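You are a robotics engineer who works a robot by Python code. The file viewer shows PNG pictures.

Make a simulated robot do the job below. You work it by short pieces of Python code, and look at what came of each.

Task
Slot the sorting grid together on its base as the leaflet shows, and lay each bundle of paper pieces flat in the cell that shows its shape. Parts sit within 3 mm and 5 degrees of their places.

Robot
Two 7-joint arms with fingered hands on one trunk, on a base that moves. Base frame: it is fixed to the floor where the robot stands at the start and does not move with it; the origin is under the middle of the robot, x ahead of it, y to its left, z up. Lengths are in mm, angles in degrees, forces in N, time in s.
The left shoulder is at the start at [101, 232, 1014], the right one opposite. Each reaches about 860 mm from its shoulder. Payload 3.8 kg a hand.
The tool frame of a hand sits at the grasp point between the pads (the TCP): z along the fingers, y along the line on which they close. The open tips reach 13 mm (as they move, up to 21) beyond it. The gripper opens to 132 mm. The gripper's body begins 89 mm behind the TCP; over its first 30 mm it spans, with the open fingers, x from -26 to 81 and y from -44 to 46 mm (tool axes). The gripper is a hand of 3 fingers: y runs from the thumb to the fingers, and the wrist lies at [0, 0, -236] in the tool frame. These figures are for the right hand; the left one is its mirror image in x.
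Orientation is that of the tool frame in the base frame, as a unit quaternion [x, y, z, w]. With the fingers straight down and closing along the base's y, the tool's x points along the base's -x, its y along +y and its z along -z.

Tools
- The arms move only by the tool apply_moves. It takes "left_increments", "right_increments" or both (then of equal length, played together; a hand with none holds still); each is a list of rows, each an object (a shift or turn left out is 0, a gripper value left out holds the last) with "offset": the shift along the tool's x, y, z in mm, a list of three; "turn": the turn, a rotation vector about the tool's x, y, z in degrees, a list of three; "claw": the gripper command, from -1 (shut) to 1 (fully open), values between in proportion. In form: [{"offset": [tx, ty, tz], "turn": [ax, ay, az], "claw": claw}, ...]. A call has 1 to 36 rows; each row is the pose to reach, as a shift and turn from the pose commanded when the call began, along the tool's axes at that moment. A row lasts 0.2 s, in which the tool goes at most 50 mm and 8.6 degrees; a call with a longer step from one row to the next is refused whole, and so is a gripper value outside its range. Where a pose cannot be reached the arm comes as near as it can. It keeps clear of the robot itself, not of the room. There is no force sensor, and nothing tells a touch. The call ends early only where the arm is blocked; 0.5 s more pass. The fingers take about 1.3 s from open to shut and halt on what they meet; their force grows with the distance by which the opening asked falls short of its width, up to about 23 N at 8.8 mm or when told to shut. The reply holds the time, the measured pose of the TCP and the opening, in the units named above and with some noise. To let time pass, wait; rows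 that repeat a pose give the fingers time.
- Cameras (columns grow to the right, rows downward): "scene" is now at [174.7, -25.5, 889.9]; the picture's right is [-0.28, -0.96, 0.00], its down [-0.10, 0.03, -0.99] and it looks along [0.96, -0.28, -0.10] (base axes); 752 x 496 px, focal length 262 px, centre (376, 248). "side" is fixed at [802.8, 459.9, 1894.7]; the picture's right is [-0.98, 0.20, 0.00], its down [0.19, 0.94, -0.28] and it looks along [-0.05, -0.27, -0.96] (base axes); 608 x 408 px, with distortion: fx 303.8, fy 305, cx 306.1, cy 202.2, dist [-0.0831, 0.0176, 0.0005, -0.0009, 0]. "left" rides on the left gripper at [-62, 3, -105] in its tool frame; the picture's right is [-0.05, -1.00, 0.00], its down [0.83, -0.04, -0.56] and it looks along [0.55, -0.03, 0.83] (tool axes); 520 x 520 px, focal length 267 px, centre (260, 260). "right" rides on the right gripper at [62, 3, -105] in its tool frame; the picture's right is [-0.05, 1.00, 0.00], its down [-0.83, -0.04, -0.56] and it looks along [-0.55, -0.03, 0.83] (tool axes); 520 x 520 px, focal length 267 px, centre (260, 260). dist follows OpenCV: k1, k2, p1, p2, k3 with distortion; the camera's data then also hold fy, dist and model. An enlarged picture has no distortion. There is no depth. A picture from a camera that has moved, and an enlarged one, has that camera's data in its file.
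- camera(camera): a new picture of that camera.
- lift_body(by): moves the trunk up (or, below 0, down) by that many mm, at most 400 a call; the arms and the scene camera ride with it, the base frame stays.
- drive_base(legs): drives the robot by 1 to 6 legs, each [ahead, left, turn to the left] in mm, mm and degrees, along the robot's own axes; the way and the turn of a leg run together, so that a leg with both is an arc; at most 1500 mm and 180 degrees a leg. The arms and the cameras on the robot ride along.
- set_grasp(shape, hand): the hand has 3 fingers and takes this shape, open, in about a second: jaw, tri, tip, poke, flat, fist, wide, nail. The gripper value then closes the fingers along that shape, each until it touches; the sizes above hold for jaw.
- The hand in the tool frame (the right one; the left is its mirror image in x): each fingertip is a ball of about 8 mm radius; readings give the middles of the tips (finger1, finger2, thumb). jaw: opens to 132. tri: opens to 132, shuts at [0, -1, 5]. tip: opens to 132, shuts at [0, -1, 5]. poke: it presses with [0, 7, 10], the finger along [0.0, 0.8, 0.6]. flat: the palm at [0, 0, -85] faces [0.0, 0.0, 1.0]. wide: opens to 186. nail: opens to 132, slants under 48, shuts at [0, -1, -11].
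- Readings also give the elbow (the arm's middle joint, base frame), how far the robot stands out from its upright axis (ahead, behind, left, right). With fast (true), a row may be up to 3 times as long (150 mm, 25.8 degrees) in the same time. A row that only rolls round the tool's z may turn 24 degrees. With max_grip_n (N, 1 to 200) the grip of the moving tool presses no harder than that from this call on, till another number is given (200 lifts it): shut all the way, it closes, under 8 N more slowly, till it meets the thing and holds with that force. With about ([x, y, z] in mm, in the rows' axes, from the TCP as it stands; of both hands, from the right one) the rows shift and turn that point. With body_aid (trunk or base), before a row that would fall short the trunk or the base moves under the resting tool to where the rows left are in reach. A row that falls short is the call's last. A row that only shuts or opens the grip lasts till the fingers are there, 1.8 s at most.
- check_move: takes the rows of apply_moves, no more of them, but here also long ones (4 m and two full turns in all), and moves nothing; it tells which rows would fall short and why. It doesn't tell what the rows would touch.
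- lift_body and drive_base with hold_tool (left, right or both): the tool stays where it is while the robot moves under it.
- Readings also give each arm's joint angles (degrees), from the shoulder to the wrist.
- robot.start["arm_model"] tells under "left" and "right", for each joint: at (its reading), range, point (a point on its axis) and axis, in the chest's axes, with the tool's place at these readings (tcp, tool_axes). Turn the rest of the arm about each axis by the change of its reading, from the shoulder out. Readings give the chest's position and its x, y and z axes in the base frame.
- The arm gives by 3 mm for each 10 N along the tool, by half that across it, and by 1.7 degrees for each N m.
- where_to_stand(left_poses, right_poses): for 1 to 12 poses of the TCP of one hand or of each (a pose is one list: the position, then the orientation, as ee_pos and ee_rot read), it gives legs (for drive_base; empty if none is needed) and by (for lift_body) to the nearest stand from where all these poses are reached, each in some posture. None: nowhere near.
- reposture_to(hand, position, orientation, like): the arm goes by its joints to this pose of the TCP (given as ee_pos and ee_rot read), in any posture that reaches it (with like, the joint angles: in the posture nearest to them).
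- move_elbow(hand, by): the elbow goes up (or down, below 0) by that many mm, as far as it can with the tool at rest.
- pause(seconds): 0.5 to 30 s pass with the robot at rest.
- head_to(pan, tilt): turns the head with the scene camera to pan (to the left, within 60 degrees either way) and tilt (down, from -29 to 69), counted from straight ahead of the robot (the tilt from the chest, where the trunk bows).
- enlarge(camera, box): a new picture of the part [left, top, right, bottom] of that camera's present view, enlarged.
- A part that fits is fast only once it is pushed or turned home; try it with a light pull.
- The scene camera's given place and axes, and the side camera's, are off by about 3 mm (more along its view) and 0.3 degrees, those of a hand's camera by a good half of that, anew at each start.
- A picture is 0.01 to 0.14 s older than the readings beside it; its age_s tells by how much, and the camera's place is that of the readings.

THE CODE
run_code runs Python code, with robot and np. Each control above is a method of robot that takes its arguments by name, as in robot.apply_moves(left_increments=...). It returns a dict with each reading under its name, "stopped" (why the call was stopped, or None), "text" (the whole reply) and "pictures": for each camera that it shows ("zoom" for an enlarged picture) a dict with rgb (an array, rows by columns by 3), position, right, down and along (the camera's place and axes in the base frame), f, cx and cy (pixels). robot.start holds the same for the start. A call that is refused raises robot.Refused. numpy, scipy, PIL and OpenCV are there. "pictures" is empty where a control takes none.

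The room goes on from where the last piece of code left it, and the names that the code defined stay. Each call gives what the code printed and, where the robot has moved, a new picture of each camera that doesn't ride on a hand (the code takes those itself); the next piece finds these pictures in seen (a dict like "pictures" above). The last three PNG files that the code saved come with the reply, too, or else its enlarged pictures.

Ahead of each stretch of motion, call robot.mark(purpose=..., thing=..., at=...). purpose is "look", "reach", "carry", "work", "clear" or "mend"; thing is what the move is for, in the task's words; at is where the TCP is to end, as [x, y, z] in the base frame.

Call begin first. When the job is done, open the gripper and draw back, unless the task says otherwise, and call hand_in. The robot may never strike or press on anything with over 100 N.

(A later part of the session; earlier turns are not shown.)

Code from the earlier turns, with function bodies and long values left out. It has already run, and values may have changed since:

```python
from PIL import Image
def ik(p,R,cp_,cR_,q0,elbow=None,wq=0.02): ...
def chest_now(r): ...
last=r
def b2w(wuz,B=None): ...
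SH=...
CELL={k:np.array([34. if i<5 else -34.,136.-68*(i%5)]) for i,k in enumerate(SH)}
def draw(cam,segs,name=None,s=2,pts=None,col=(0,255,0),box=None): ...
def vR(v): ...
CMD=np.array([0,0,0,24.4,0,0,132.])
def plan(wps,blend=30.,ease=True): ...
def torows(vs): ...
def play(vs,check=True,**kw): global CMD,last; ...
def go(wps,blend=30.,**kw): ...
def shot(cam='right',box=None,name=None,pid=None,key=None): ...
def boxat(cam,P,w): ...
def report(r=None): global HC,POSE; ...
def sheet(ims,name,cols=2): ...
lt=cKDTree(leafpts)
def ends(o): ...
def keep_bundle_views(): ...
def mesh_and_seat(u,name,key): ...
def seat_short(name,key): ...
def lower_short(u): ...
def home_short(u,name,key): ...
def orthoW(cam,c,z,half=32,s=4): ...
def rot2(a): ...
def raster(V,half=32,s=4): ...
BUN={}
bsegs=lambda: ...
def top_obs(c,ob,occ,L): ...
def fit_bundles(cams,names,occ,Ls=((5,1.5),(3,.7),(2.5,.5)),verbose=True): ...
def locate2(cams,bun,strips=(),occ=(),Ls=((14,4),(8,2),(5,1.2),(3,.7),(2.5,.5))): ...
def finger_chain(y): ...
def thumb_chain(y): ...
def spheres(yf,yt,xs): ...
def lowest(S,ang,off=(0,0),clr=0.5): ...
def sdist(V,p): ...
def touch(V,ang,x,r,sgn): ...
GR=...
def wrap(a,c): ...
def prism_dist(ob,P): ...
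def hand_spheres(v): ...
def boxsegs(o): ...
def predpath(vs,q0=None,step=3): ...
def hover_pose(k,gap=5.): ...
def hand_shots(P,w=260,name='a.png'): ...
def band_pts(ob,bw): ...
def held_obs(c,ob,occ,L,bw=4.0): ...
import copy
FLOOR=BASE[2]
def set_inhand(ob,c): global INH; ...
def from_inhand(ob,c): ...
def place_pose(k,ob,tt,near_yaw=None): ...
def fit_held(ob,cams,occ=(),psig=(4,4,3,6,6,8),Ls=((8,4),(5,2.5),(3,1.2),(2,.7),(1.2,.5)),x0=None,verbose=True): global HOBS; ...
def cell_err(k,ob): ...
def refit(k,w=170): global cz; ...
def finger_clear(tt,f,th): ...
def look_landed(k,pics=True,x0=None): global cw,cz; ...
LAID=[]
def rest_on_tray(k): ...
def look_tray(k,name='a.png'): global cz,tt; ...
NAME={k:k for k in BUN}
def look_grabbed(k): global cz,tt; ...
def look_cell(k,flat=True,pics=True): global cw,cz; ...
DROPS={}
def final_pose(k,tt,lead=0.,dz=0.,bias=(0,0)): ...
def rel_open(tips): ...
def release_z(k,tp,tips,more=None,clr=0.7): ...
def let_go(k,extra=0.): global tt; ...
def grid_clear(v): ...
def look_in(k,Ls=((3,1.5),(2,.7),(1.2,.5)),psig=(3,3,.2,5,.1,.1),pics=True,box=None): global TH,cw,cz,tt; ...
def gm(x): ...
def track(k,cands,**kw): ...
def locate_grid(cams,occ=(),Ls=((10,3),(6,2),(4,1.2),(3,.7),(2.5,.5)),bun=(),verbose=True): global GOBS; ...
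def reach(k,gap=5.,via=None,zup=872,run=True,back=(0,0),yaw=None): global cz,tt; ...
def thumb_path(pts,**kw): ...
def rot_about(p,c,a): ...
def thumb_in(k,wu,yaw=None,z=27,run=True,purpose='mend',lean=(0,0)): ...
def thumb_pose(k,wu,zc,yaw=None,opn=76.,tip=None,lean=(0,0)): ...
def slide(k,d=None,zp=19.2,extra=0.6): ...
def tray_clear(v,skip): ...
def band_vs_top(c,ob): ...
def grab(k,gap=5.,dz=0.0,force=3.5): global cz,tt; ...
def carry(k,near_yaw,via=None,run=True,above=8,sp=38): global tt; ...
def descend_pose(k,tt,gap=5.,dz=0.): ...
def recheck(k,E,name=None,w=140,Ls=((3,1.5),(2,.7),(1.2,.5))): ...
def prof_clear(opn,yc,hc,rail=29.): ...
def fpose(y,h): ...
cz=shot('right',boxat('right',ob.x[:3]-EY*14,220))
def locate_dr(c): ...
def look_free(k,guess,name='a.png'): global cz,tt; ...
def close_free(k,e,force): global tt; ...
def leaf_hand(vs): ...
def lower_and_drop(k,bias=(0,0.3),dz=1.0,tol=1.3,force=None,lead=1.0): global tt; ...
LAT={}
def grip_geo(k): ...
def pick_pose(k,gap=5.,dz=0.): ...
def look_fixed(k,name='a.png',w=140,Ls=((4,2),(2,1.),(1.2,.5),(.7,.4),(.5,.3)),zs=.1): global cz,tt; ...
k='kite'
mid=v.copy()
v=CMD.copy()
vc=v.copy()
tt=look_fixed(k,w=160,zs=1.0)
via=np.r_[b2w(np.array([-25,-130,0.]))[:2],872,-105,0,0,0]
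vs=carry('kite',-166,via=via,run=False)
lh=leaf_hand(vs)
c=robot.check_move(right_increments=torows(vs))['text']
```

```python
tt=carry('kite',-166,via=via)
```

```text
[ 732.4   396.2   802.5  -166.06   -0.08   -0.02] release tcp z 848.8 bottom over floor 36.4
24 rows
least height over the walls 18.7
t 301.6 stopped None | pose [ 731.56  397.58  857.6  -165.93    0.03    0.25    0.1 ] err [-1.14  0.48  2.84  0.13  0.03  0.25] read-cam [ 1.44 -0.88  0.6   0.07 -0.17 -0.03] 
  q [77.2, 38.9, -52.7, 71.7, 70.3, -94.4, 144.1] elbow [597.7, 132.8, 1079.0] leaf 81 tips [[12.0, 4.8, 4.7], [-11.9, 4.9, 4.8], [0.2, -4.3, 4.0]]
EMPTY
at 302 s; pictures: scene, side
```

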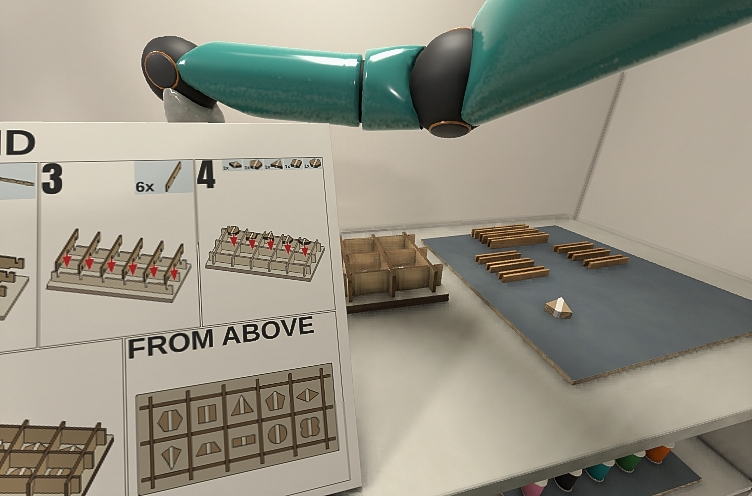

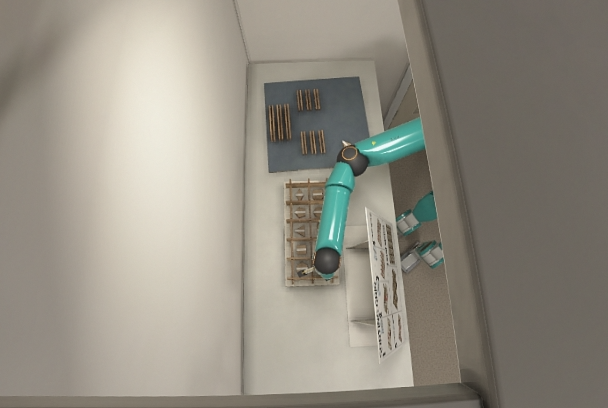

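```python
sc=shot('scene',[520,282,596,332],'a.png'); sd=shot('side',[325,130,370,160],'b.png')
cw=shot('right',[90,40,430,380]); tt=locate_grid([cw,HC],occ=[BUN[j] for j in LAID])
ims=[recheck(j,cw.extra)[0] for j in ['hexagon','trapezoid']]; sheet(ims+[cw.rgb],'c.png')
```

```text
grid pts [56, 710] tcp [ 732.39  396.14  857.14 -165.88   -0.      0.04] err [-0.3  -0.96  2.37  0.18 -0.    0.04] vs reading [-0.61 -0.56 -1.06] sd [0.21 0.23 0.13]
hexagon [ 0.77 -0.62 -0.32] pts 124
   band against top sheet [(np.float64(1.66), np.float64(-4.03)), (np.float64(1.7), np.float64(3.97))]
trapezoid [-0.39  1.66 -0.47] pts 0
at 310 s; pictures: a.png, b.png, c.png
```

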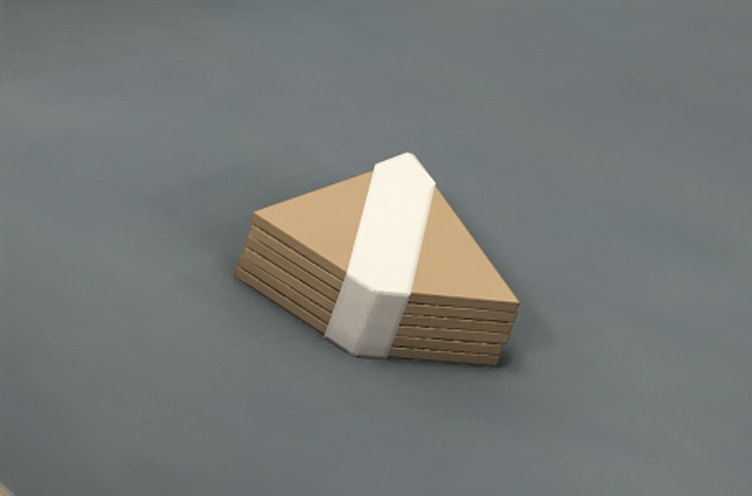

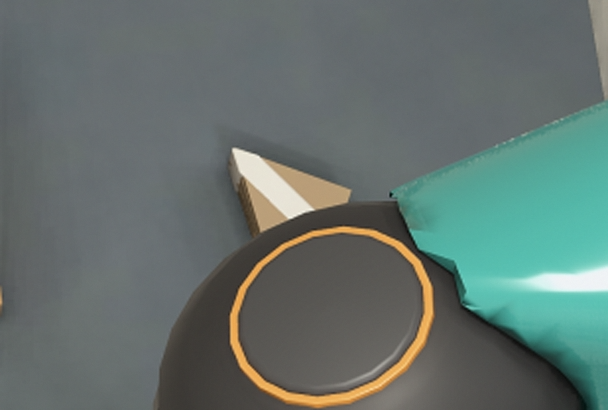

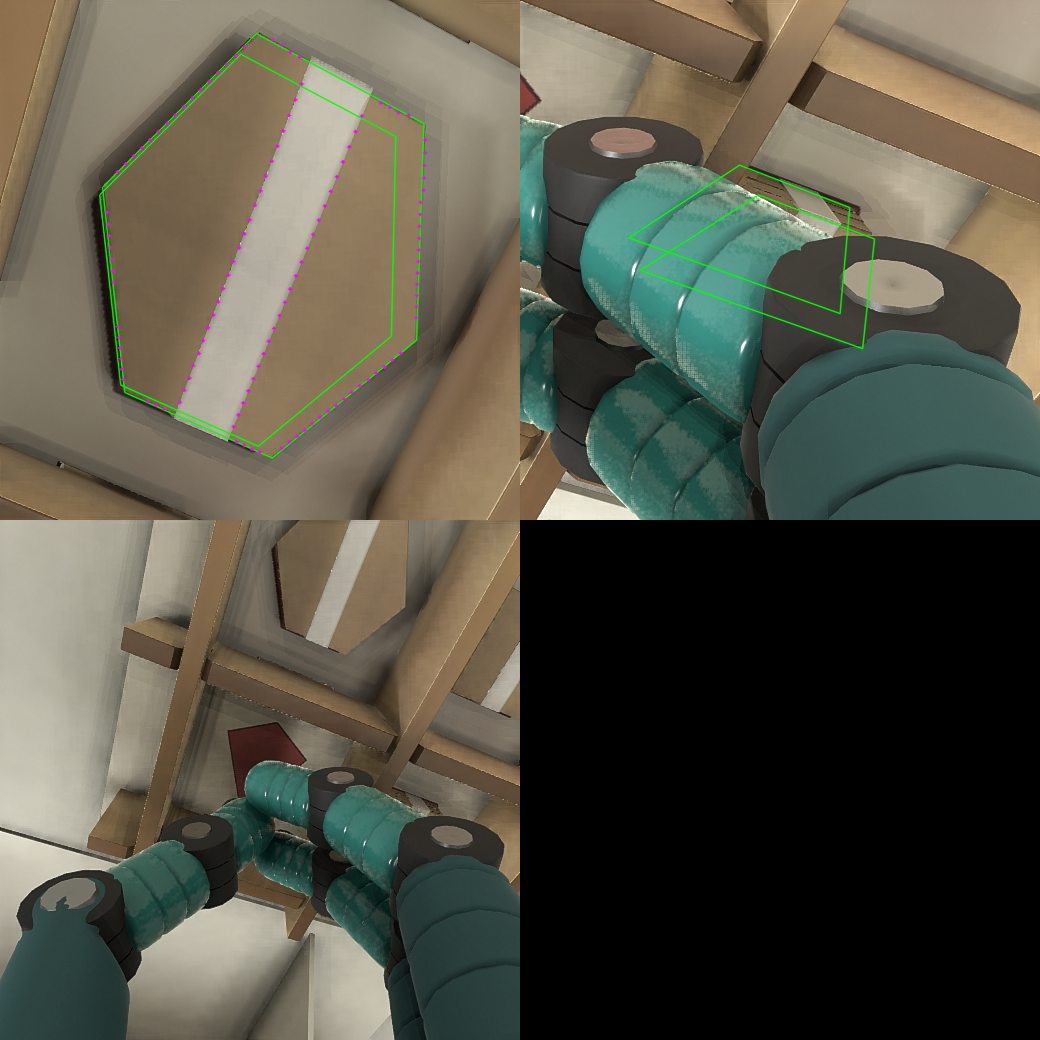

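```python
ob=BUN['kite']
ob=BUN['kite']
px=[(377,290),(253,213),(408,153),(518,303)]
P=np.array([sc.onz(np.array(p,float),801) for p in px]); print(P)
V=ob.V
import itertools
best=[]
for order in ([0,1,2,3],[0,3,2,1]):
    Q=P[order,:2]; a=V-V.mean(0); b=Q-Q.mean(0)
    ang=np.arctan2((a[:,0]*b[:,1]-a[:,1]*b[:,0]).sum(),(a*b).sum()); R2=np.array([[np.cos(ang),-np.sin(ang)],[np.sin(ang),np.cos(ang)]])
    t=Q.mean(0)-R2@V.mean(0); print(order,np.degrees(ang),t,np.abs(V@R2.T+t-Q).round(1).tolist())
s1=shot('side',boxat('side',np.array([525,-55,801.]),120)); s2=shot('scene',boxat('scene',np.array([525,-55,801.]),100))
Image.fromarray(s1.rgb).save('a.png'); Image.fromarray(s2.rgb).save('b.png')
```

```text
[[521.17 -39.43 801.  ]
 [541.11 -39.18 801.  ]
 [543.71 -76.62 801.  ]
 [511.74 -55.95 801.  ]]
[0, 1, 2, 3] 122.59867554448492 [530.64 -54.69] [[0.2, 0.1], [29.1, 17.9], [0.4, 0.9], [28.9, 17.2]]
[0, 3, 2, 1] 120.59508696743735 [530.58 -54.73] [[0.2, 0.2], [0.1, 0.5], [0.4, 0.4], [0.0, 0.0]]
at 313 s; pictures: a.png, b.png
```

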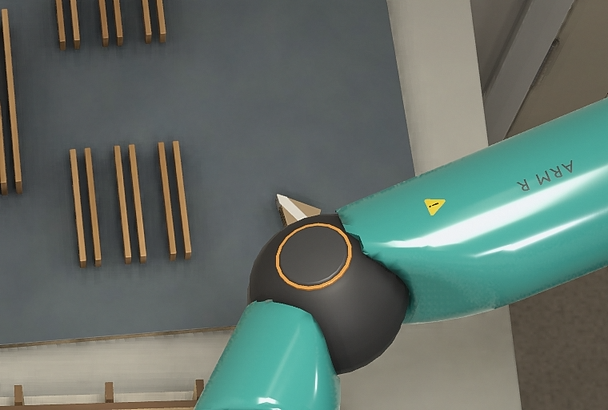

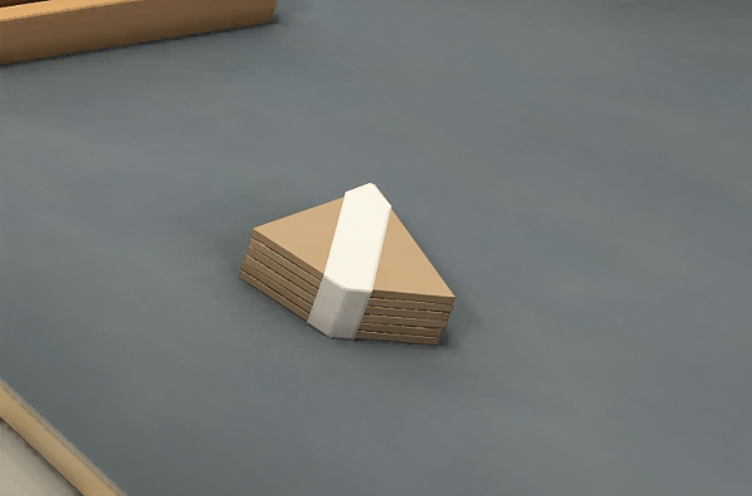

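```python
ob=BUN['kite']; ob.x=np.array([530.6,-54.7,795,120.6,0,0.])
print([j['range'] for j in robot.start['arm_model']['right']['joints']] if 'joints' in robot.start['arm_model']['right'] else robot.start['arm_model']['right'])
print(last['right_joint angles'], last['right_elbow'] if 'right_elbow' in last else list(last))
for ang in (117.3,-117.3,180):
    for lat in (0,):
        a=touch(SH['kite'],ang,12+lat,8,1); c=touch(SH['kite'],ang,-12+lat,8,1); b=touch(SH['kite'],ang,lat,9,-1)
        print(ang,lat,a,c,b)
```

```text
{'at': [149.9, 62.54, -47.51, 114.29, 142.28, -115.17, 15.92], 'range': [[-66.0, 170.0], [-23.0, 147.0], [-147.0, 147.0], [2.0, 144.0], [-164.0, 164.0], [-115.0, 115.0], [-172.0, 172.0]], 'point': [[20.0, -173.9, 0.0], [30.2, -231.7, 36.3], [64.3, -280.0, 112.9], [134.4, -371.3, 309.3], [98.2, -293.0, 359.4], [9.6, -116.9, 405.0], [39.2, -116.9, 358.6]], 'axis': [[0.0, -0.9553, 0.2955], [0.8652, -0.1482, -0.4791], [0.3524, -0.4999, 0.7911], [-0.8789, -0.4671, 0.0964], [-0.4379, 0.8704, 0.2252], [0.8109, 0.2742, 0.517], [0.5376, 0.0001, -0.8432]], 'slides': [False, False, False, False, False, False, False], 'tcp': [136.7, -116.8, 205.7], 'tool_axes': [[-0.8432, 0.0, -0.5376], [0.0, 1.0, 0.0], [0.5376, 0.0001, -0.8432]]}
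[77.2, 38.9, -52.7, 71.7, 70.3, -94.4, 144.1] [597.7, 132.8, 1079.0]
117.3 0 (np.float64(19.458284421494774), array([-15.92,   4.68]), array([-0.46,  0.89]), np.False_) (np.float64(19.43957241684351), array([ 5.41, 15.67]), array([-0.46,  0.89]), np.False_) (np.float64(27.766663292497054), array([  8., -17.]), array([ 0.53, -0.85]), np.True_)
-117.3 0 (np.float64(19.43957241684351), array([  5.41, -15.67]), array([-0.46, -0.89]), np.False_) (np.float64(19.458284421494774), array([-15.92,  -4.68]), array([-0.46, -0.89]), np.False_) (np.float64(27.766663292497054), array([ 8., 17.]), array([0.53, 0.85]), np.True_)
180 0 (np.float64(19.217205382304854), array([-15.54,  -4.87]), array([-0.46, -0.89]), np.False_) (np.float64(19.217205382304847), array([-15.54,   4.87]), array([-0.46,  0.89]), np.False_) (np.float64(27.0), array([18.,  0.]), array([ 1., -0.]), np.True_)
at 313 s; pictures: none, as the robot has not moved
```

```python
cpN,cRN=chest_now(last); q0=np.array(last['right_joint angles'],float)
cell=b2w(np.r_[CELL['kite'],0.])
def chain(vs,q):
    for v in vs:
        q,e,pts=ik(v[:3],vR(v),cpN,cRN,q)
    ch=[pts[1],pts[3],pts[5],v[:3]-vR(v)[:,2]*90]
    cl=[lt.query(np.linspace(ch[j],ch[j+1],30))[0].min().round(0) for j in range(3)]
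    return q,e,pts[3],cl,leaf_hand([v])
for name,yp,yc in [('B2',-86.7,-216.6),('B1 a',-212.1,18-0),('B1 b',147.9,18),('A',-149.4,-279.3),('A2',-149.4,80.7)]:
    a=CMD.copy(); b=np.array([530.6,-54.7,802,yp,0,0,0]); c=np.r_[cell[:2],848,yc,0,0,0]
    q,e,el,cl,lh=chain([a+(b-a)*t for t in np.linspace(0,1,25)],q0); print(name,'pick',q.round(0),round(e,1),el.round(0))
    q,e,el,cl,lh=chain([b+(c-b)*t for t in np.linspace(0,1,25)],q); print(name,'cell',q.round(0),round(e,1),el.round(0),cl,lh)
print({k:(round(float(v[0]),1),round(float(v[1]),1),round(float(v[2]),1)) for k,v in DROPS.items()})
```

```text
B2 pick [ 21. 120. -63. 128.  84. -30.  50.] 0.0 [ 418. -156. 1297.]
B2 cell [  63.   14.   -7.   69.   22. -115.  172.] 4.1 [529. 203. 980.] [np.float64(71.0), np.float64(24.0), np.float64(128.0)] [104]
B1 a pick [-35.  72.  25. 126.  71. -78. 164.] 0.0 [ 297. -226. 1112.]
B1 a cell [ 77.  39. -53.  71.  70. -93. -40.] 0.0 [ 593.  130. 1076.] [np.float64(139.0), np.float64(79.0), np.float64(126.0)] [78]
B1 b pick [ -38.  146.  -25.  126.   71.    4. -155.] 0.0 [ 507.  -21. 1335.]
B1 b cell [-66. 147.  66.  99. 105. -48. -36.] 116.2 [ 549.   12. 1267.] [np.float64(325.0), np.float64(117.0), np.float64(98.0)] [78]
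A pick [ 16. 121. -58. 128.  84. -29. 113.] 0.0 [ 421. -152. 1299.]
A cell [118. -19. 130.  81. -90. -71. 172.] 18.6 [ 433.  399. 1177.] [np.float64(214.0), np.float64(72.0), np.float64(118.0)] [129]
A2 pick [ 16. 121. -58. 128.  84. -29. 113.] 0.0 [ 421. -152. 1299.]
A2 cell [  81.   42.  -63.   71.   78.  -88. -101.] 0.0 [ 600.  127. 1103.] [np.float64(151.0), np.float64(90.0), np.float64(126.0)] [129]
{'pentagon': (-0.4, -0.3, -0.6), 'triangle': (-1.6, 4.8, 17.3), 'square': (1.0, -0.5, 0.2), 'hexagon': (1.9, -0.8, 0.1), 'quatre': (-1.5, 0.6, 2.1), 'circle': (0.6, 0.0, -0.7), 'rect': (0.8, 0.5, 0.4), 'trapezoid': (-0.3, -0.2, 0.4)}
at 313 s; pictures: none, as the robot has not moved
```

```python
GR['kite']=(117.3,False); LAT['kite']=0.
k='kite'; ob=BUN[k]
# thumb exactly on the corner
for lat in (-1,-0.67,0,0.67,1):
    print(lat,touch(SH[k],117.3,lat,9,-1)[2].round(2),touch(SH[k],117.3,12+lat,8,1)[1].round(1),touch(SH[k],117.3,-12+lat,8,1)[1].round(1))
LAT['kite']=0.6
via=np.r_[b2w(np.array([-35,-140,0.]))[:2],872,-192,0,0,25]; print(via)
vs=reach(k,gap=5.,via=via,run=False,yaw=-212)
print(leaf_hand(vs)); print(tray_clear(pick_pose(k),k),pick_pose(k))
hv=vs[-1]
pp=hv.copy(); pp[2]=800.6
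seq=list(vs)+[pp]
for t in np.linspace(0,1,9)[1:]:
    v=pp.copy(); v[:2]=pp[:2]+(cell[:2]-pp[:2])*t; v[2]=860; v[3]=pp[3]+230*t; seq.append(v)
print(len(seq)); print(robot.check_move(right_increments=torows(seq))['text'])
```

```text
-1 [ 0.62 -0.79] [-15.    5.1] [ 6.3 16.1]
-0.67 [ 0.59 -0.81] [-15.3   5. ] [ 6. 16.]
0 [ 0.53 -0.85] [-15.9   4.7] [ 5.4 15.7]
0.67 [ 0.46 -0.89] [-16.5   4.4] [ 4.8 15.4]
1 [ 0.43 -0.9 ] [-16.8   4.2] [ 4.5 15.2]
[ 684.94  123.51  872.   -192.      0.      0.     25.  ]
15 rows [ 532.71  -51.07  822.   -211.1     0.      0.     40.22]
clear of the grid 16.8
0 [ 732.  396.  868. -166.] q [ 78.  39. -52.  72.  71. -96. 144.] e 0.0 elb [ 596.  131. 1085.] [np.float64(142.0), np.float64(87.0), np.float64(127.0)]
3 [ 713.  282.  872. -177.] q [ 66.  57. -46.  93.  75. -96. 156.] e 0.0 elb [ 582.   15. 1083.] [np.float64(247.0), np.float64(123.0), np.float64(125.0)]
6 [ 682.  151.  872. -190.] q [ 49.  78. -38. 109.  82. -89. 163.] e 0.0 elb [ 525. -103. 1119.] [np.float64(335.0), np.float64(164.0), np.float64(151.0)]
9 [ 611.   38.  870. -201.] q [ 29. 110. -39. 123.  94. -60. 168.] e 0.0 elb [ 442. -161. 1253.] [np.float64(367.0), np.float64(237.0), np.float64(229.0)]
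12 [ 534.  -50.  853. -211.] q [ 24. 129. -61. 132.  98. -32. 164.] e 0.0 elb [ 398. -138. 1341.] [np.float64(369.0), np.float64(323.0), np.float64(320.0)]
14 [ 533.  -51.  822. -211.] q [ 22. 124. -61. 130.  89. -31. 171.] e 0.0 elb [ 412. -149. 1314.] [np.float64(370.0), np.float64(321.0), np.float64(321.0)]
every row is in reach
right fingertips at the last pose, as now bent (base frame): [[541.0, -60.0, 819.0], [520.0, -49.0, 819.0], [535.0, -47.0, 820.0]]
[94, 91, 89, 88, 88, 102, 125, 153, 182, 207, 230, 258, 279, 284, 286]
{'rails': 61.5} [ 533.01  -51.87  802.65 -211.1     0.      0.     40.22]
24
right hand would fall short: row 24 (row 24: joint 3, 7 at its end (1 is at the shoulder); short by 23.0 mm and 128.0 degrees; another posture of the arm reaches the last pose; with body_aid the robot looks for a place from which the rows are in reach)
right fingertips at the last pose, as now bent (base frame): [[718.0, 396.0, 857.0], [740.0, 405.0, 857.0], [732.0, 392.0, 858.0]]
at 316 s; pictures: scene, side
```

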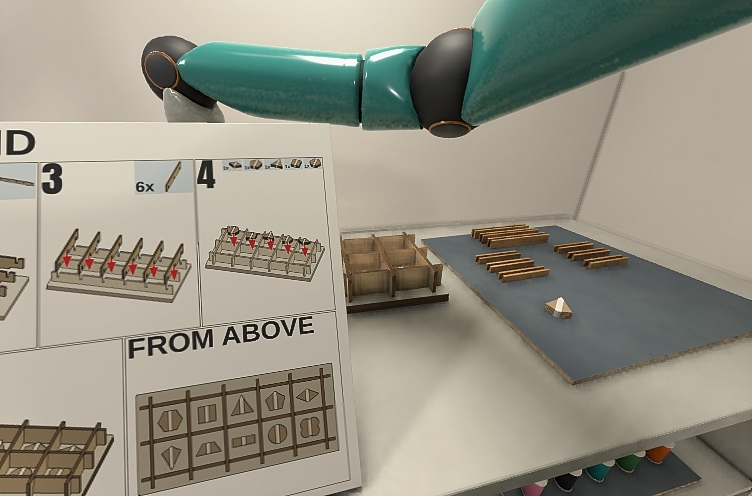

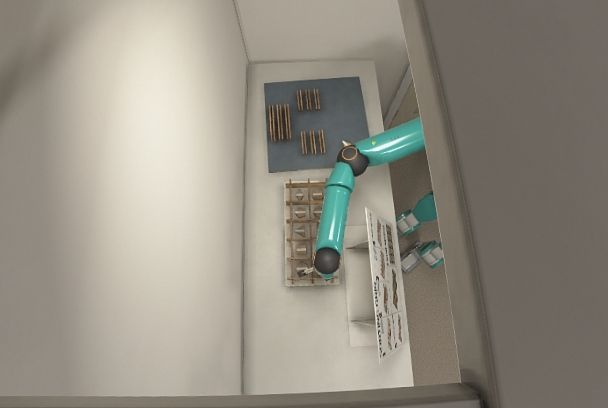

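```python
def rows_unwrapped(vs):
    rows=torows(vs)
    for r,v in zip(rows,vs):
        if abs(v[4])+abs(v[5])+abs(CMD[4])+abs(CMD[5])<1e-6: r['turn']=[0,0,round(float(-(v[3]-CMD[3])),4)]
    return rows
print(torows(seq)[20]['turn'],rows_unwrapped(seq)[20]['turn'])
print(robot.check_move(right_increments=rows_unwrapped(seq))['text'])
for dy in (-3,-6,-10,-15):
    s2=list(vs)+[pp+np.array([0,0,0,dy,0,0,0])]
    print(dy,robot.check_move(right_increments=rows_unwrapped(s2))['text'].split('\n')[0])
```

```text
[-0.0, -0.0, -98.7094] [0, 0, -98.7094]
every row is in reach
right fingertips at the last pose, as now bent (base frame): [[718.0, 396.0, 857.0], [740.0, 405.0, 857.0], [732.0, 392.0, 858.0]]
-3 every row is in reach
-6 every row is in reach
-10 every row is in reach
-15 every row is in reach
at 320 s; pictures: scene, side
```

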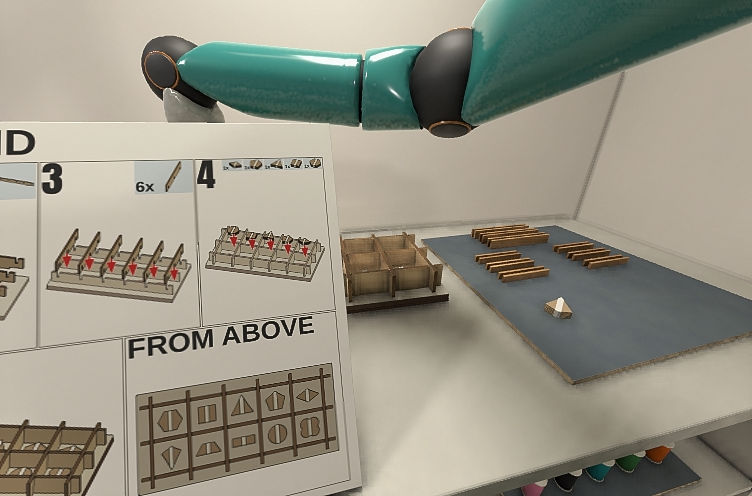

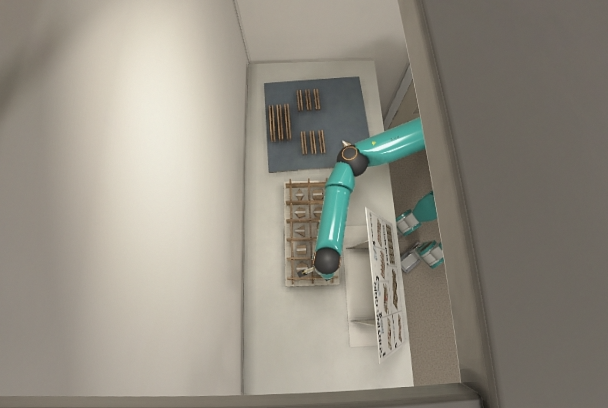

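```python
robot.mark(purpose='mend',thing=NAME[k]+' bundle of paper pieces',at=pick_pose(k)[:3].round(1).tolist())
r=play(vs,max_grip_n=6)
print(last['right_joint angles'],last['right_elbow'],last['right_fingertips'])
tt=look_fixed(k,w=160,Ls=((8,4),(4,2),(2,1.),(1.2,.5),(.7,.4),(.5,.3)))
print(band_vs_top(cz,ob))
```

```text
t 324.2 stopped None | pose [ 531.89  -49.93  823.19 -211.05   -0.11   -0.11   40.7 ] err [-0.81  1.15  1.19  0.05 -0.11 -0.11] read-cam [-0.69 -1.27  0.41 -0.05 -0.03  0.03] 
  q [13.0, 125.2, -54.2, 129.8, 91.0, -28.2, 170.5] elbow [420.4, -139.5, 1320.9] leaf 322 tips [[11.6, 27.5, 4.2], [-11.2, 26.4, 5.2], [-0.3, -28.6, 4.1]]
[13.0, 125.2, -54.2, 129.8, 91.0, -28.2, 170.5] [420.4, -139.5, 1320.9] [[11.6, 27.5, 4.2], [-11.2, 26.4, 5.2], [-0.3, -28.6, 4.1]]
held [530.86 -54.24 795.06 119.46   0.    -0.01] sd [0.04 0.03 0.08 0.14 0.05 0.05] [array([4.  , 0.01])] [(60, 0.13), (31, 0.88)]
free height would give 0.23
tcp [ 532.57  -51.4   823.4  -211.05   -0.11   -0.11] bundle [530.86 -54.24 795.06 119.46] in hand [ 0.05  3.26 28.34]
[(np.float64(1.43), np.float64(-4.05)), (np.float64(1.39), np.float64(3.96))]
at 324 s; pictures: scene, side, a.png
```

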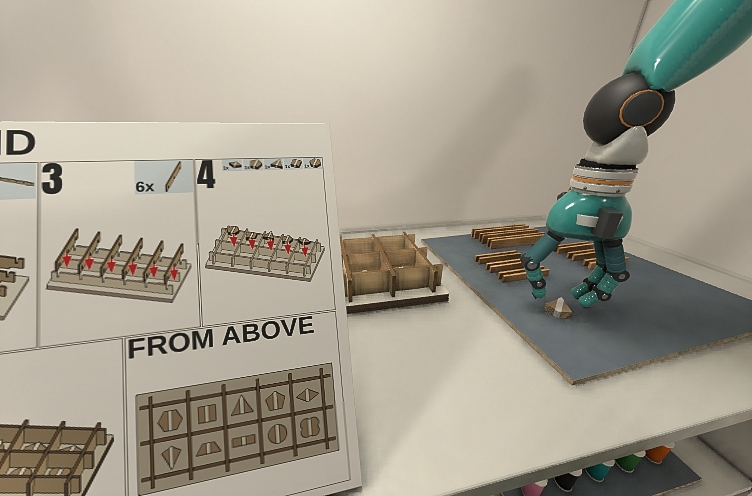

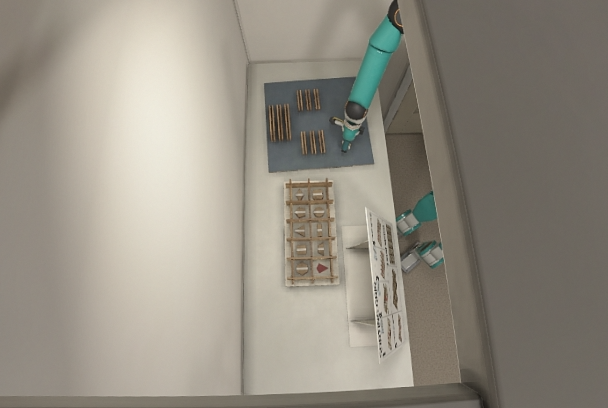

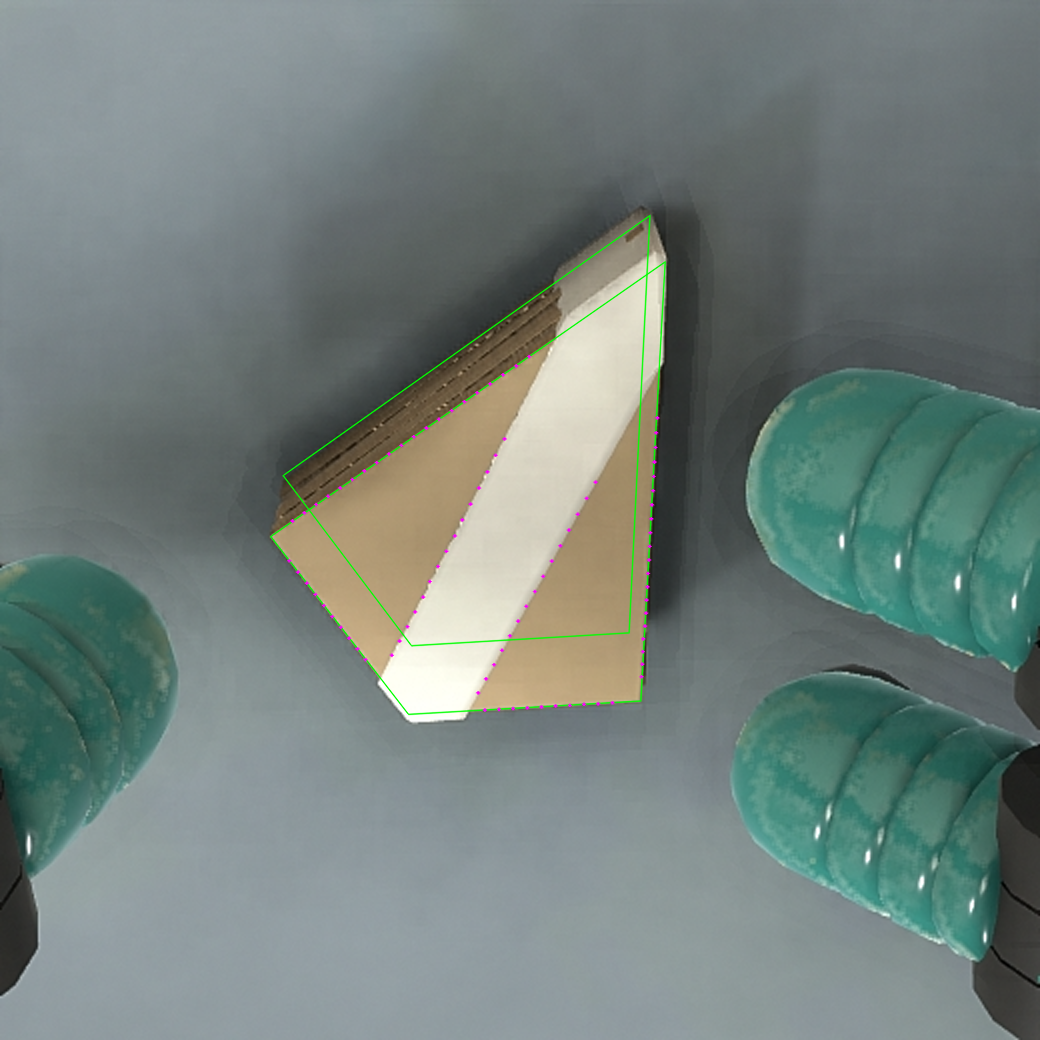

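```python
v=descend_pose(k,tt,gap=5.,dz=-0.2); print(v,pick_pose(k))
r=go([(v,8)])
tt=look_fixed(k,w=160)
tg=pick_pose(k); print('off target in tool axes',vR(np.r_[tt,0]).T@(tt[:3]-tg[:3]),wrap(tt[3]-tg[3],0))
```

```text
[ 533.46  -51.13  801.05 -212.28    0.      0.     40.22] [ 533.32  -51.46  802.65 -212.24    0.      0.     40.22]
t 325.4 stopped None | pose [ 532.58  -50.49  803.36 -212.24   -0.13    0.19   40.9 ] err [-0.88  0.65  2.3   0.04 -0.13  0.19] read-cam [ 2.32  0.59 -0.16  0.08 -0.03  0.09] 
  q [-29.6, 137.8, -25.6, 126.1, 98.5, -7.3, 173.6] elbow [484.0, -64.5, 1335.2] leaf 320 tips [[11.6, 27.5, 4.2], [-11.2, 26.4, 5.2], [-0.3, -28.6, 4.1]]
held [530.88 -54.09 794.98 119.5    0.    -0.01] sd [0.04 0.03 0.08 0.13 0.05 0.05] [array([4., 0.])] [(60, 0.06), (25, 0.73)]
free height would give -0.04
tcp [ 534.28  -51.17  803.   -212.24   -0.13    0.19] bundle [530.88 -54.09 794.98 119.5 ] in hand [-1.35  4.26  8.02]
off target in tool axes [ 0.73 -0.62 -0.35] -0.039893084047037064
at 325 s; pictures: scene, side, a.png
```

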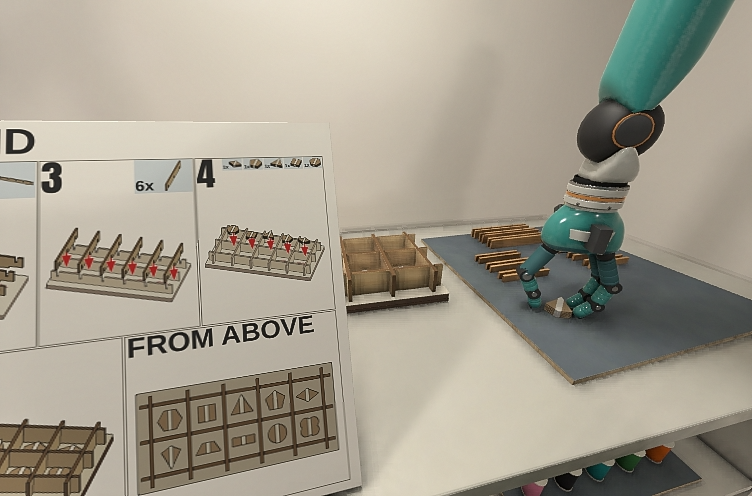

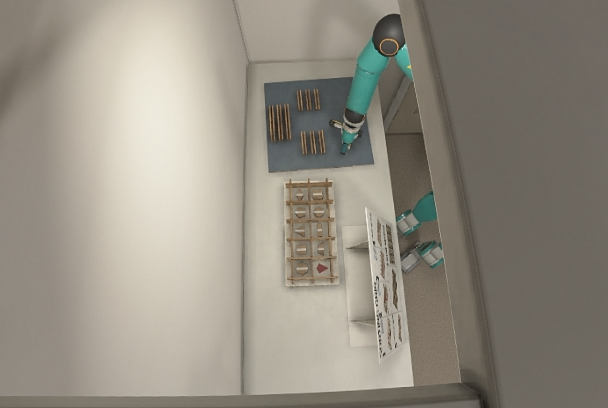

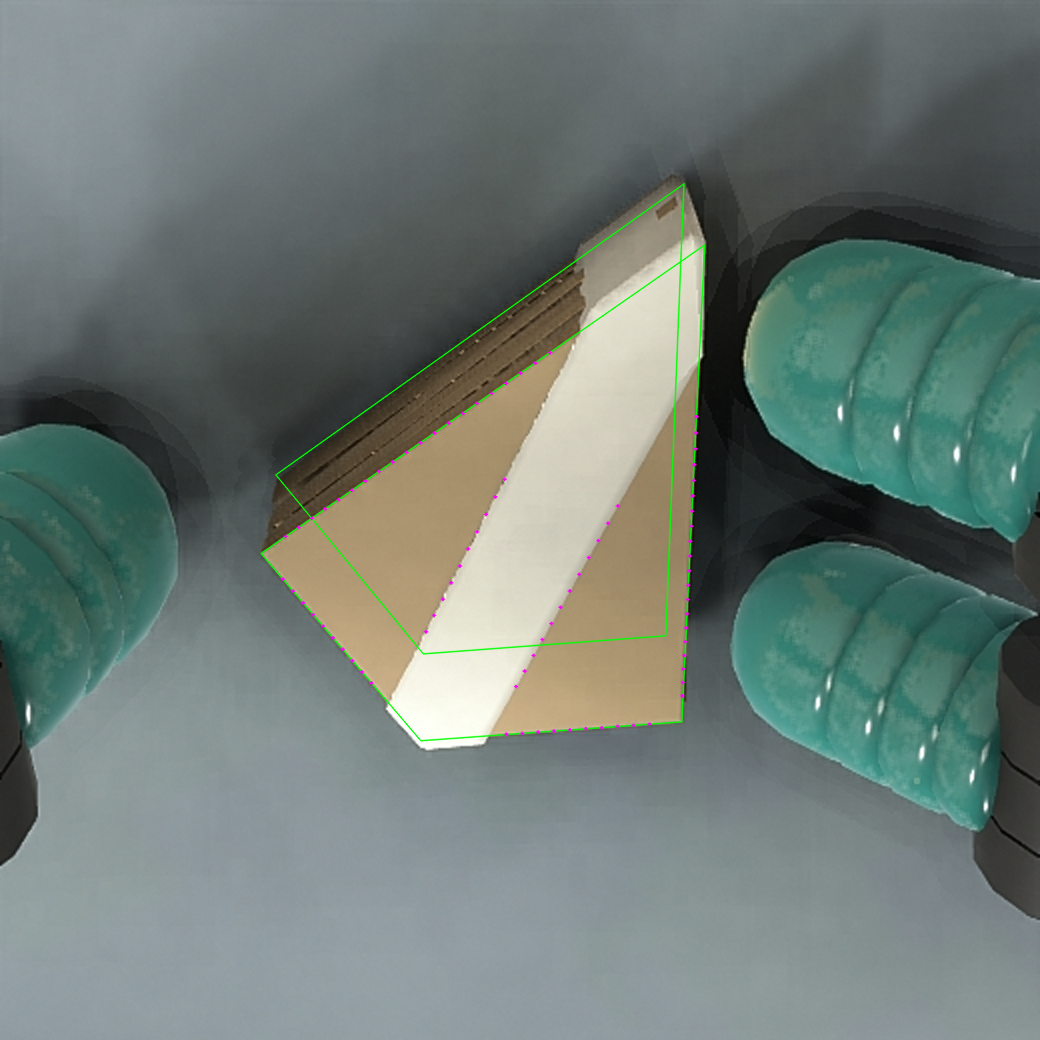

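```python
R=vR(CMD); v=CMD.copy(); v[:3]+=R@np.array([-0.2,0.4,0.6]); v2=v.copy(); v2[6]=0
r=play([v,v2],max_grip_n=6)
print(last['right_grip_width'])
tt=look_fixed(k,w=160); set_inhand(ob,cz); INH0=copy.deepcopy(INH)
o2=copy.deepcopy(ob); fit_held(o2,[cz],psig=(2,2,2,4,4,4),Ls=((2,.7),(1.2,.5)))
```

```text
t 326.7 stopped None | pose [ 532.21  -50.33  803.2  -212.3    -0.16    0.34   28.8 ] err [-0.87  1.03  2.74 -0.02 -0.16  0.34] read-cam [ 0.89 -1.37 -1.1   0.14  0.01 -0.05] 
  q [-31.1, 138.7, -25.1, 125.9, 99.2, -6.0, 173.4] elbow [489.6, -58.6, 1334.4] leaf 321 tips [[12.1, 20.6, 4.5], [-12.3, 22.0, 5.1], [0.0, -22.6, 3.7]]
28.8
held [530.54 -53.15 794.96 121.36  -0.01   0.  ] sd [0.05 0.04 0.08 0.17 0.05 0.05] [array([ 4.  , -0.06])] [(41, 0.24), (34, 0.5)]
free height would give -0.16
tcp [ 533.43  -51.8   802.38 -212.3    -0.16    0.34] bundle [530.54 -53.15 794.96 121.36] in hand [-1.76  2.67  7.42]
held [530.69 -53.31 795.31 121.8    0.29   0.96] sd [0.18 0.16 0.38 0.29 0.4  0.9 ] [array([ 3.98, -0.1 ])] [(40, 0.22), (38, 0.46)]
at 327 s; pictures: scene, side, a.png
```

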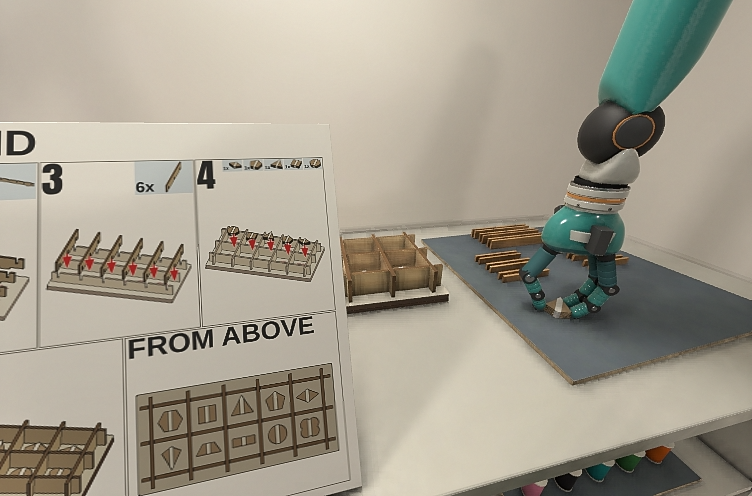

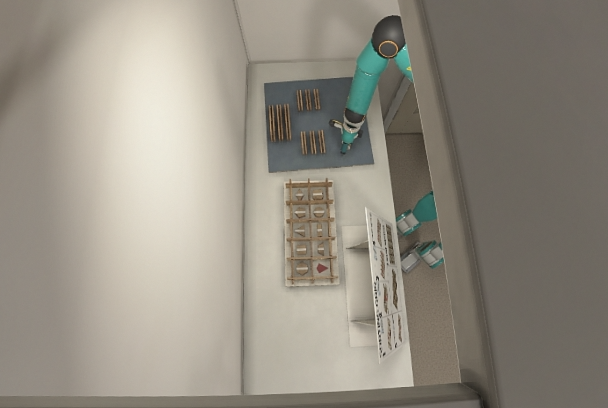

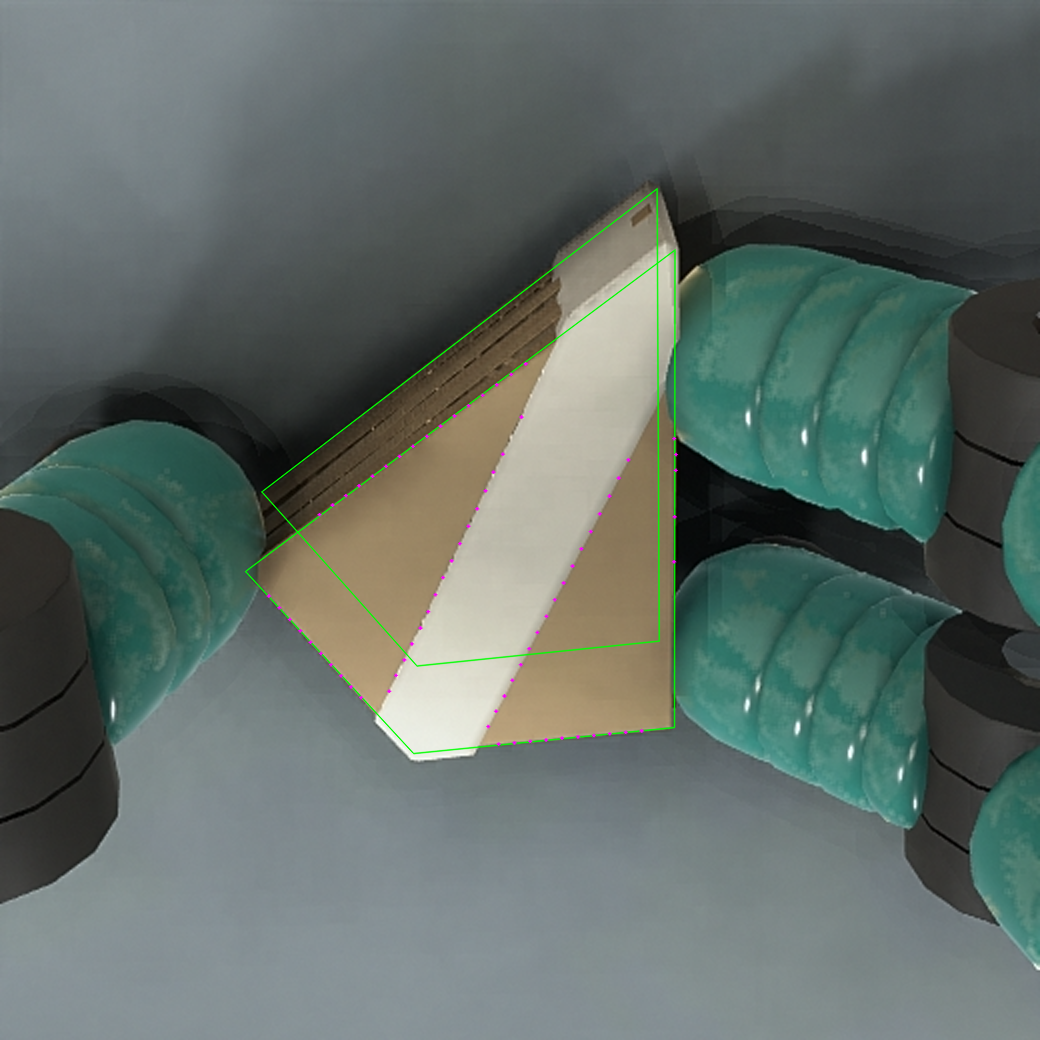

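```python
tp,o=place_pose(k,ob,tt,18); zr=release_z(k,tp,last['right_fingertips']); print(tp,zr,zr-o[2]-6-FLOOR)
a1=CMD.copy(); a1[2]=818; a1[3]+=14
a2=np.array([545,-30,822,-125,0,0,0.])
leg1=plan([(a1,8,8),(a2,20)]); print(len(leg1))
print(min(tray_clear(v,k)['rails'] for v in leg1))
a3=np.array([590,25,870,-85,0,0,0.]); via=np.r_[b2w(np.array([-35,-130,0.]))[:2],872,-50,0,0,0]
ov=np.r_[tp[:2]-[-0.3,-0.9],zr+8-2,tp[3],0,0,0]; w2=ov.copy(); w2[2]=872
C0=CMD.copy(); CMD=leg1[-1].copy(); leg2=plan([(a3,30,40),(via,34,80),(w2,34,25),(ov,12)]); CMD=C0; print(len(leg2))
seq=leg1+leg2
print(robot.check_move(right_increments=rows_unwrapped(seq[:36]))['text'])
predpath(seq)
```

```text
[729.95 392.6  802.38  16.99  -0.16   0.34] 851.5943239816532 39.379484085086006
15
46.9
21
right hand would fall short: row 29, 30, 31, 32, 33, 34, 35, 36 (row 29: joint 1, 2 at its end (1 is at the shoulder); short by 12.0 mm and 3.0 degrees; another posture of the arm reaches the last pose; with body_aid the robot looks for a place from which the rows are in reach)
right fingertips at the last pose, as now bent (base frame): [[712.0, 410.0, 854.0], [735.0, 418.0, 854.0], [737.0, 372.0, 855.0]]
0 [ 533.  -51.  803. -210.] q [-29. 137. -26. 126. 100.  -8. 170.] e 0.0 elb [ 481.  -68. 1334.] [np.float64(381.0), np.float64(321.0), np.float64(321.0)]
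3 [ 534.  -49.  818. -192.] q [-18. 135. -32. 128. 101. -14. 148.] e 0.0 elb [ 461.  -85. 1343.] [np.float64(383.0), np.float64(319.0), np.float64(319.0)]
6 [ 538.  -43.  820. -168.] q [-15. 133. -32. 128.  98. -17. 128.] e 0.0 elb [ 456.  -94. 1339.] [np.float64(382.0), np.float64(312.0), np.float64(312.0)]
9 [ 542.  -36.  821. -144.] q [-13. 131. -31. 128.  96. -21. 106.] e 0.0 elb [ 452. -102. 1335.] [np.float64(381.0), np.float64(305.0), np.float64(304.0)]
12 [ 545.  -30.  822. -127.] q [-12. 130. -30. 128.  95. -23.  90.] e 0.0 elb [ 450. -106. 1332.] [np.float64(381.0), np.float64(299.0), np.float64(299.0)]
15 [ 547.  -27.  824. -123.] q [-11. 130. -30. 128.  96. -24.  86.] e 0.0 elb [ 450. -107. 1332.] [np.float64(381.0), np.float64(296.0), np.float64(296.0)]
18 [ 569.   -1.  847. -104.] q [ -7. 129. -25. 127. 101. -32.  66.] e 0.0 elb [ 445. -110. 1333.] [np.float64(379.0), np.float64(270.0), np.float64(267.0)]
21 [604.  40. 870. -80.] q [-16. 126.  -4. 122. 105. -43.  44.] e 0.0 elb [ 457. -109. 1320.] [np.float64(382.0), np.float64(234.0), np.float64(227.0)]
24 [665. 114. 872. -57.] q [-42. 140.  23. 107. 120. -42.  17.] e 0.0 elb [ 512.  -30. 1320.] [np.float64(367.0), np.float64(183.0), np.float64(173.0)]
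27 [698. 200. 872. -33.] q [-60. 147.  48.  94. 116. -52.  -0.] e 0.0 elb [ 544.   11. 1282.] [np.float64(333.0), np.float64(146.0), np.float64(132.0)]
30 [713. 292. 872.  -9.] q [-66. 147.  63.  95. 108. -55. -15.] e 42.4 elb [ 549.   12. 1267.] [np.float64(325.0), np.float64(131.0), np.float64(112.0)]
33 [728. 378. 872.  13.] q [-66. 147.  68.  98. 106. -52. -32.] e 95.9 elb [ 549.   13. 1269.] [np.float64(325.0), np.float64(130.0), np.float64(104.0)]
35 [730. 394. 858.  17.] q [-66. 147.  67.  99. 105. -49. -35.] e 111.0 elb [ 549.   13. 1268.] [np.float64(325.0), np.float64(122.0), np.float64(100.0)]
at 327 s; pictures: scene, side
```

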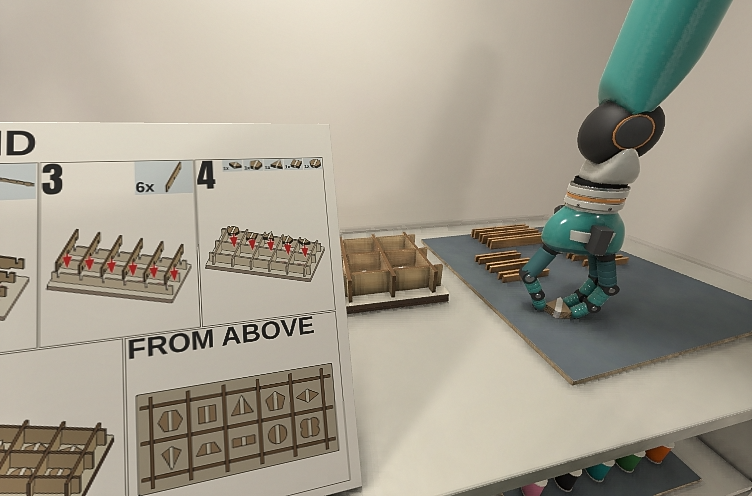

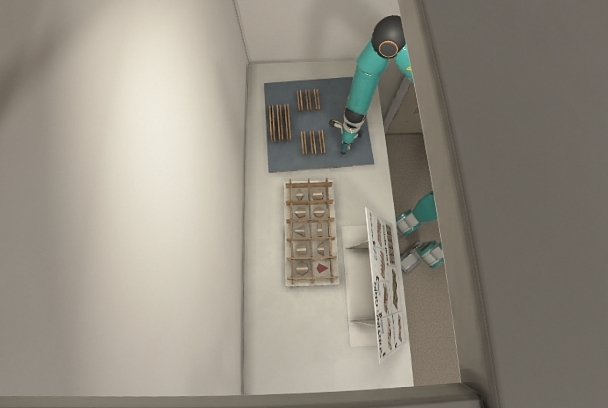

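```python
def tryp(wps):
    s=[np.array(list(w)+[0,0,0],float) for w in wps]+[w2,ov]
    return robot.check_move(right_increments=rows_unwrapped(s))['text'].split('\n')[0][:110]
x0,y0=CMD[:2]
cands={
 'base':[(x0,y0,818,-198),(545,-30,822,-125),(590,25,870,-85),(686,133,872,-50)],
 'straight up':[(x0,y0,860,-212),(545,-30,868,-150),(590,25,870,-110),(686,133,872,-60)],
 'ahead first':[(x0,y0,822,-205),(600,-60,830,-150),(680,20,868,-100),(700,133,872,-60)],
 'left first':[(x0,y0,822,-205),(530,20,840,-170),(560,80,868,-130),(686,160,872,-70)],
 'late turn':[(x0,y0,822,-210),(560,-10,850,-195),(686,133,872,-150),(715,300,872,-60)],
 'up 2':[(x0,y0,824,-211),(x0,y0,868,-211),(611,38,870,-180),(682,151,872,-130),(713,282,872,-60)],
}
for n,c in cands.items(): print(n,tryp(c))
```

```text
base right hand would fall short: row 5, 6 (row 5: joint 1, 2 at its end (1 is at the shoulder); short by 177.0 mm 
straight up every row is in reach
ahead first every row is in reach
left first right hand would fall short: row 5, 6 (row 5: joint 1, 2 at its end (1 is at the shoulder); short by 174.0 mm 
late turn right hand would fall short: row 4, 5, 6 (row 4: joint 1, 2 at its end (1 is at the shoulder); short by 83.0 m
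up 2 right hand would fall short: row 5, 6, 7 (row 5: joint 1, 2 at its end (1 is at the shoulder); short by 64.0 m
at 327 s; pictures: scene, side
```

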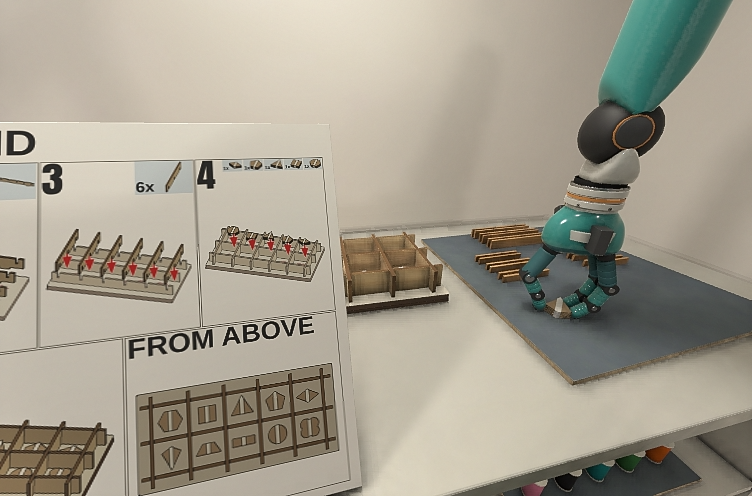

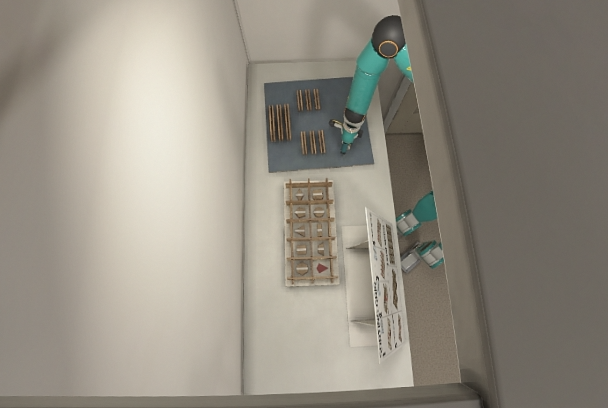

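```python
a1=CMD.copy(); a1[2]=822; a1[3]+=8
a2=np.array([600,-55,828,-140,0,0,0.])
leg1=plan([(a1,8,8),(a2,20)]); print(len(leg1),min(tray_clear(v,k)['rails'] for v in leg1))
a3=np.array([675,15,870,-100,0,0,0.]); via=np.array([700,133,872,-60,0,0,0.])
C0=CMD.copy(); CMD=leg1[-1].copy(); leg2=plan([(a3,30,40),(via,34,80),(w2,34,25),(ov,12)]); CMD=C0; print(len(leg2))
seq=leg1+leg2; t_=robot.check_move(right_increments=rows_unwrapped(seq[:36]))['text']; print(t_)
if t_.startswith('every'):
    robot.mark(purpose='carry',thing=NAME[k]+' bundle of paper pieces',at=np.r_[tp[:2],zr].round(1).tolist())
    r=play(leg1); print(last['right_grip_width'])
    c=shot('right'); from_inhand(ob,c); cz=shot('right',boxat('right',ob.x[:3]+[0,0,6],160)); from_inhand(ob,cz); xr=ob.x.copy()
    o2=copy.deepcopy(ob); fit_held(o2,[cz],psig=(2,2,2,4,4,4),Ls=((4,2),(2,.7),(1.2,.5))); print('moved in hand',o2.x-xr); draw(cz,ob.segs(),'a.png',s=2,pts=HOBS[0])
```

```text
14 12.2
23
every row is in reach
right fingertips at the last pose, as now bent (base frame): [[712.0, 410.0, 864.0], [735.0, 418.0, 864.0], [736.0, 371.0, 865.0]]
t 329.8 stopped None | pose [ 599.38  -55.92  829.72 -140.06    0.01   -0.05   28.7 ] err [-0.62 -0.92  1.72 -0.06  0.01 -0.05] read-cam [ 1.82  2.32 -0.22 -0.06  0.14 -0.02] 
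  q [-0.8, 121.2, -33.2, 116.3, 105.9, -35.9, 86.7] elbow [436.6, -139.1, 1300.2] leaf 321 tips [[12.1, 20.6, 4.5], [-12.1, 21.1, 4.6], [0.0, -22.6, 3.7]]
28.7
held [ 600.07  -59.    822.99 -165.25    0.35    0.45] sd [0.19 0.12 0.35 0.28 0.39 0.92] [array([ 3.94, -0.05])] [(44, 0.28), (38, 0.32)]
moved in hand [0.33 0.1  0.68 1.16 0.34 0.87]
at 330 s; pictures: scene, side, a.png
```

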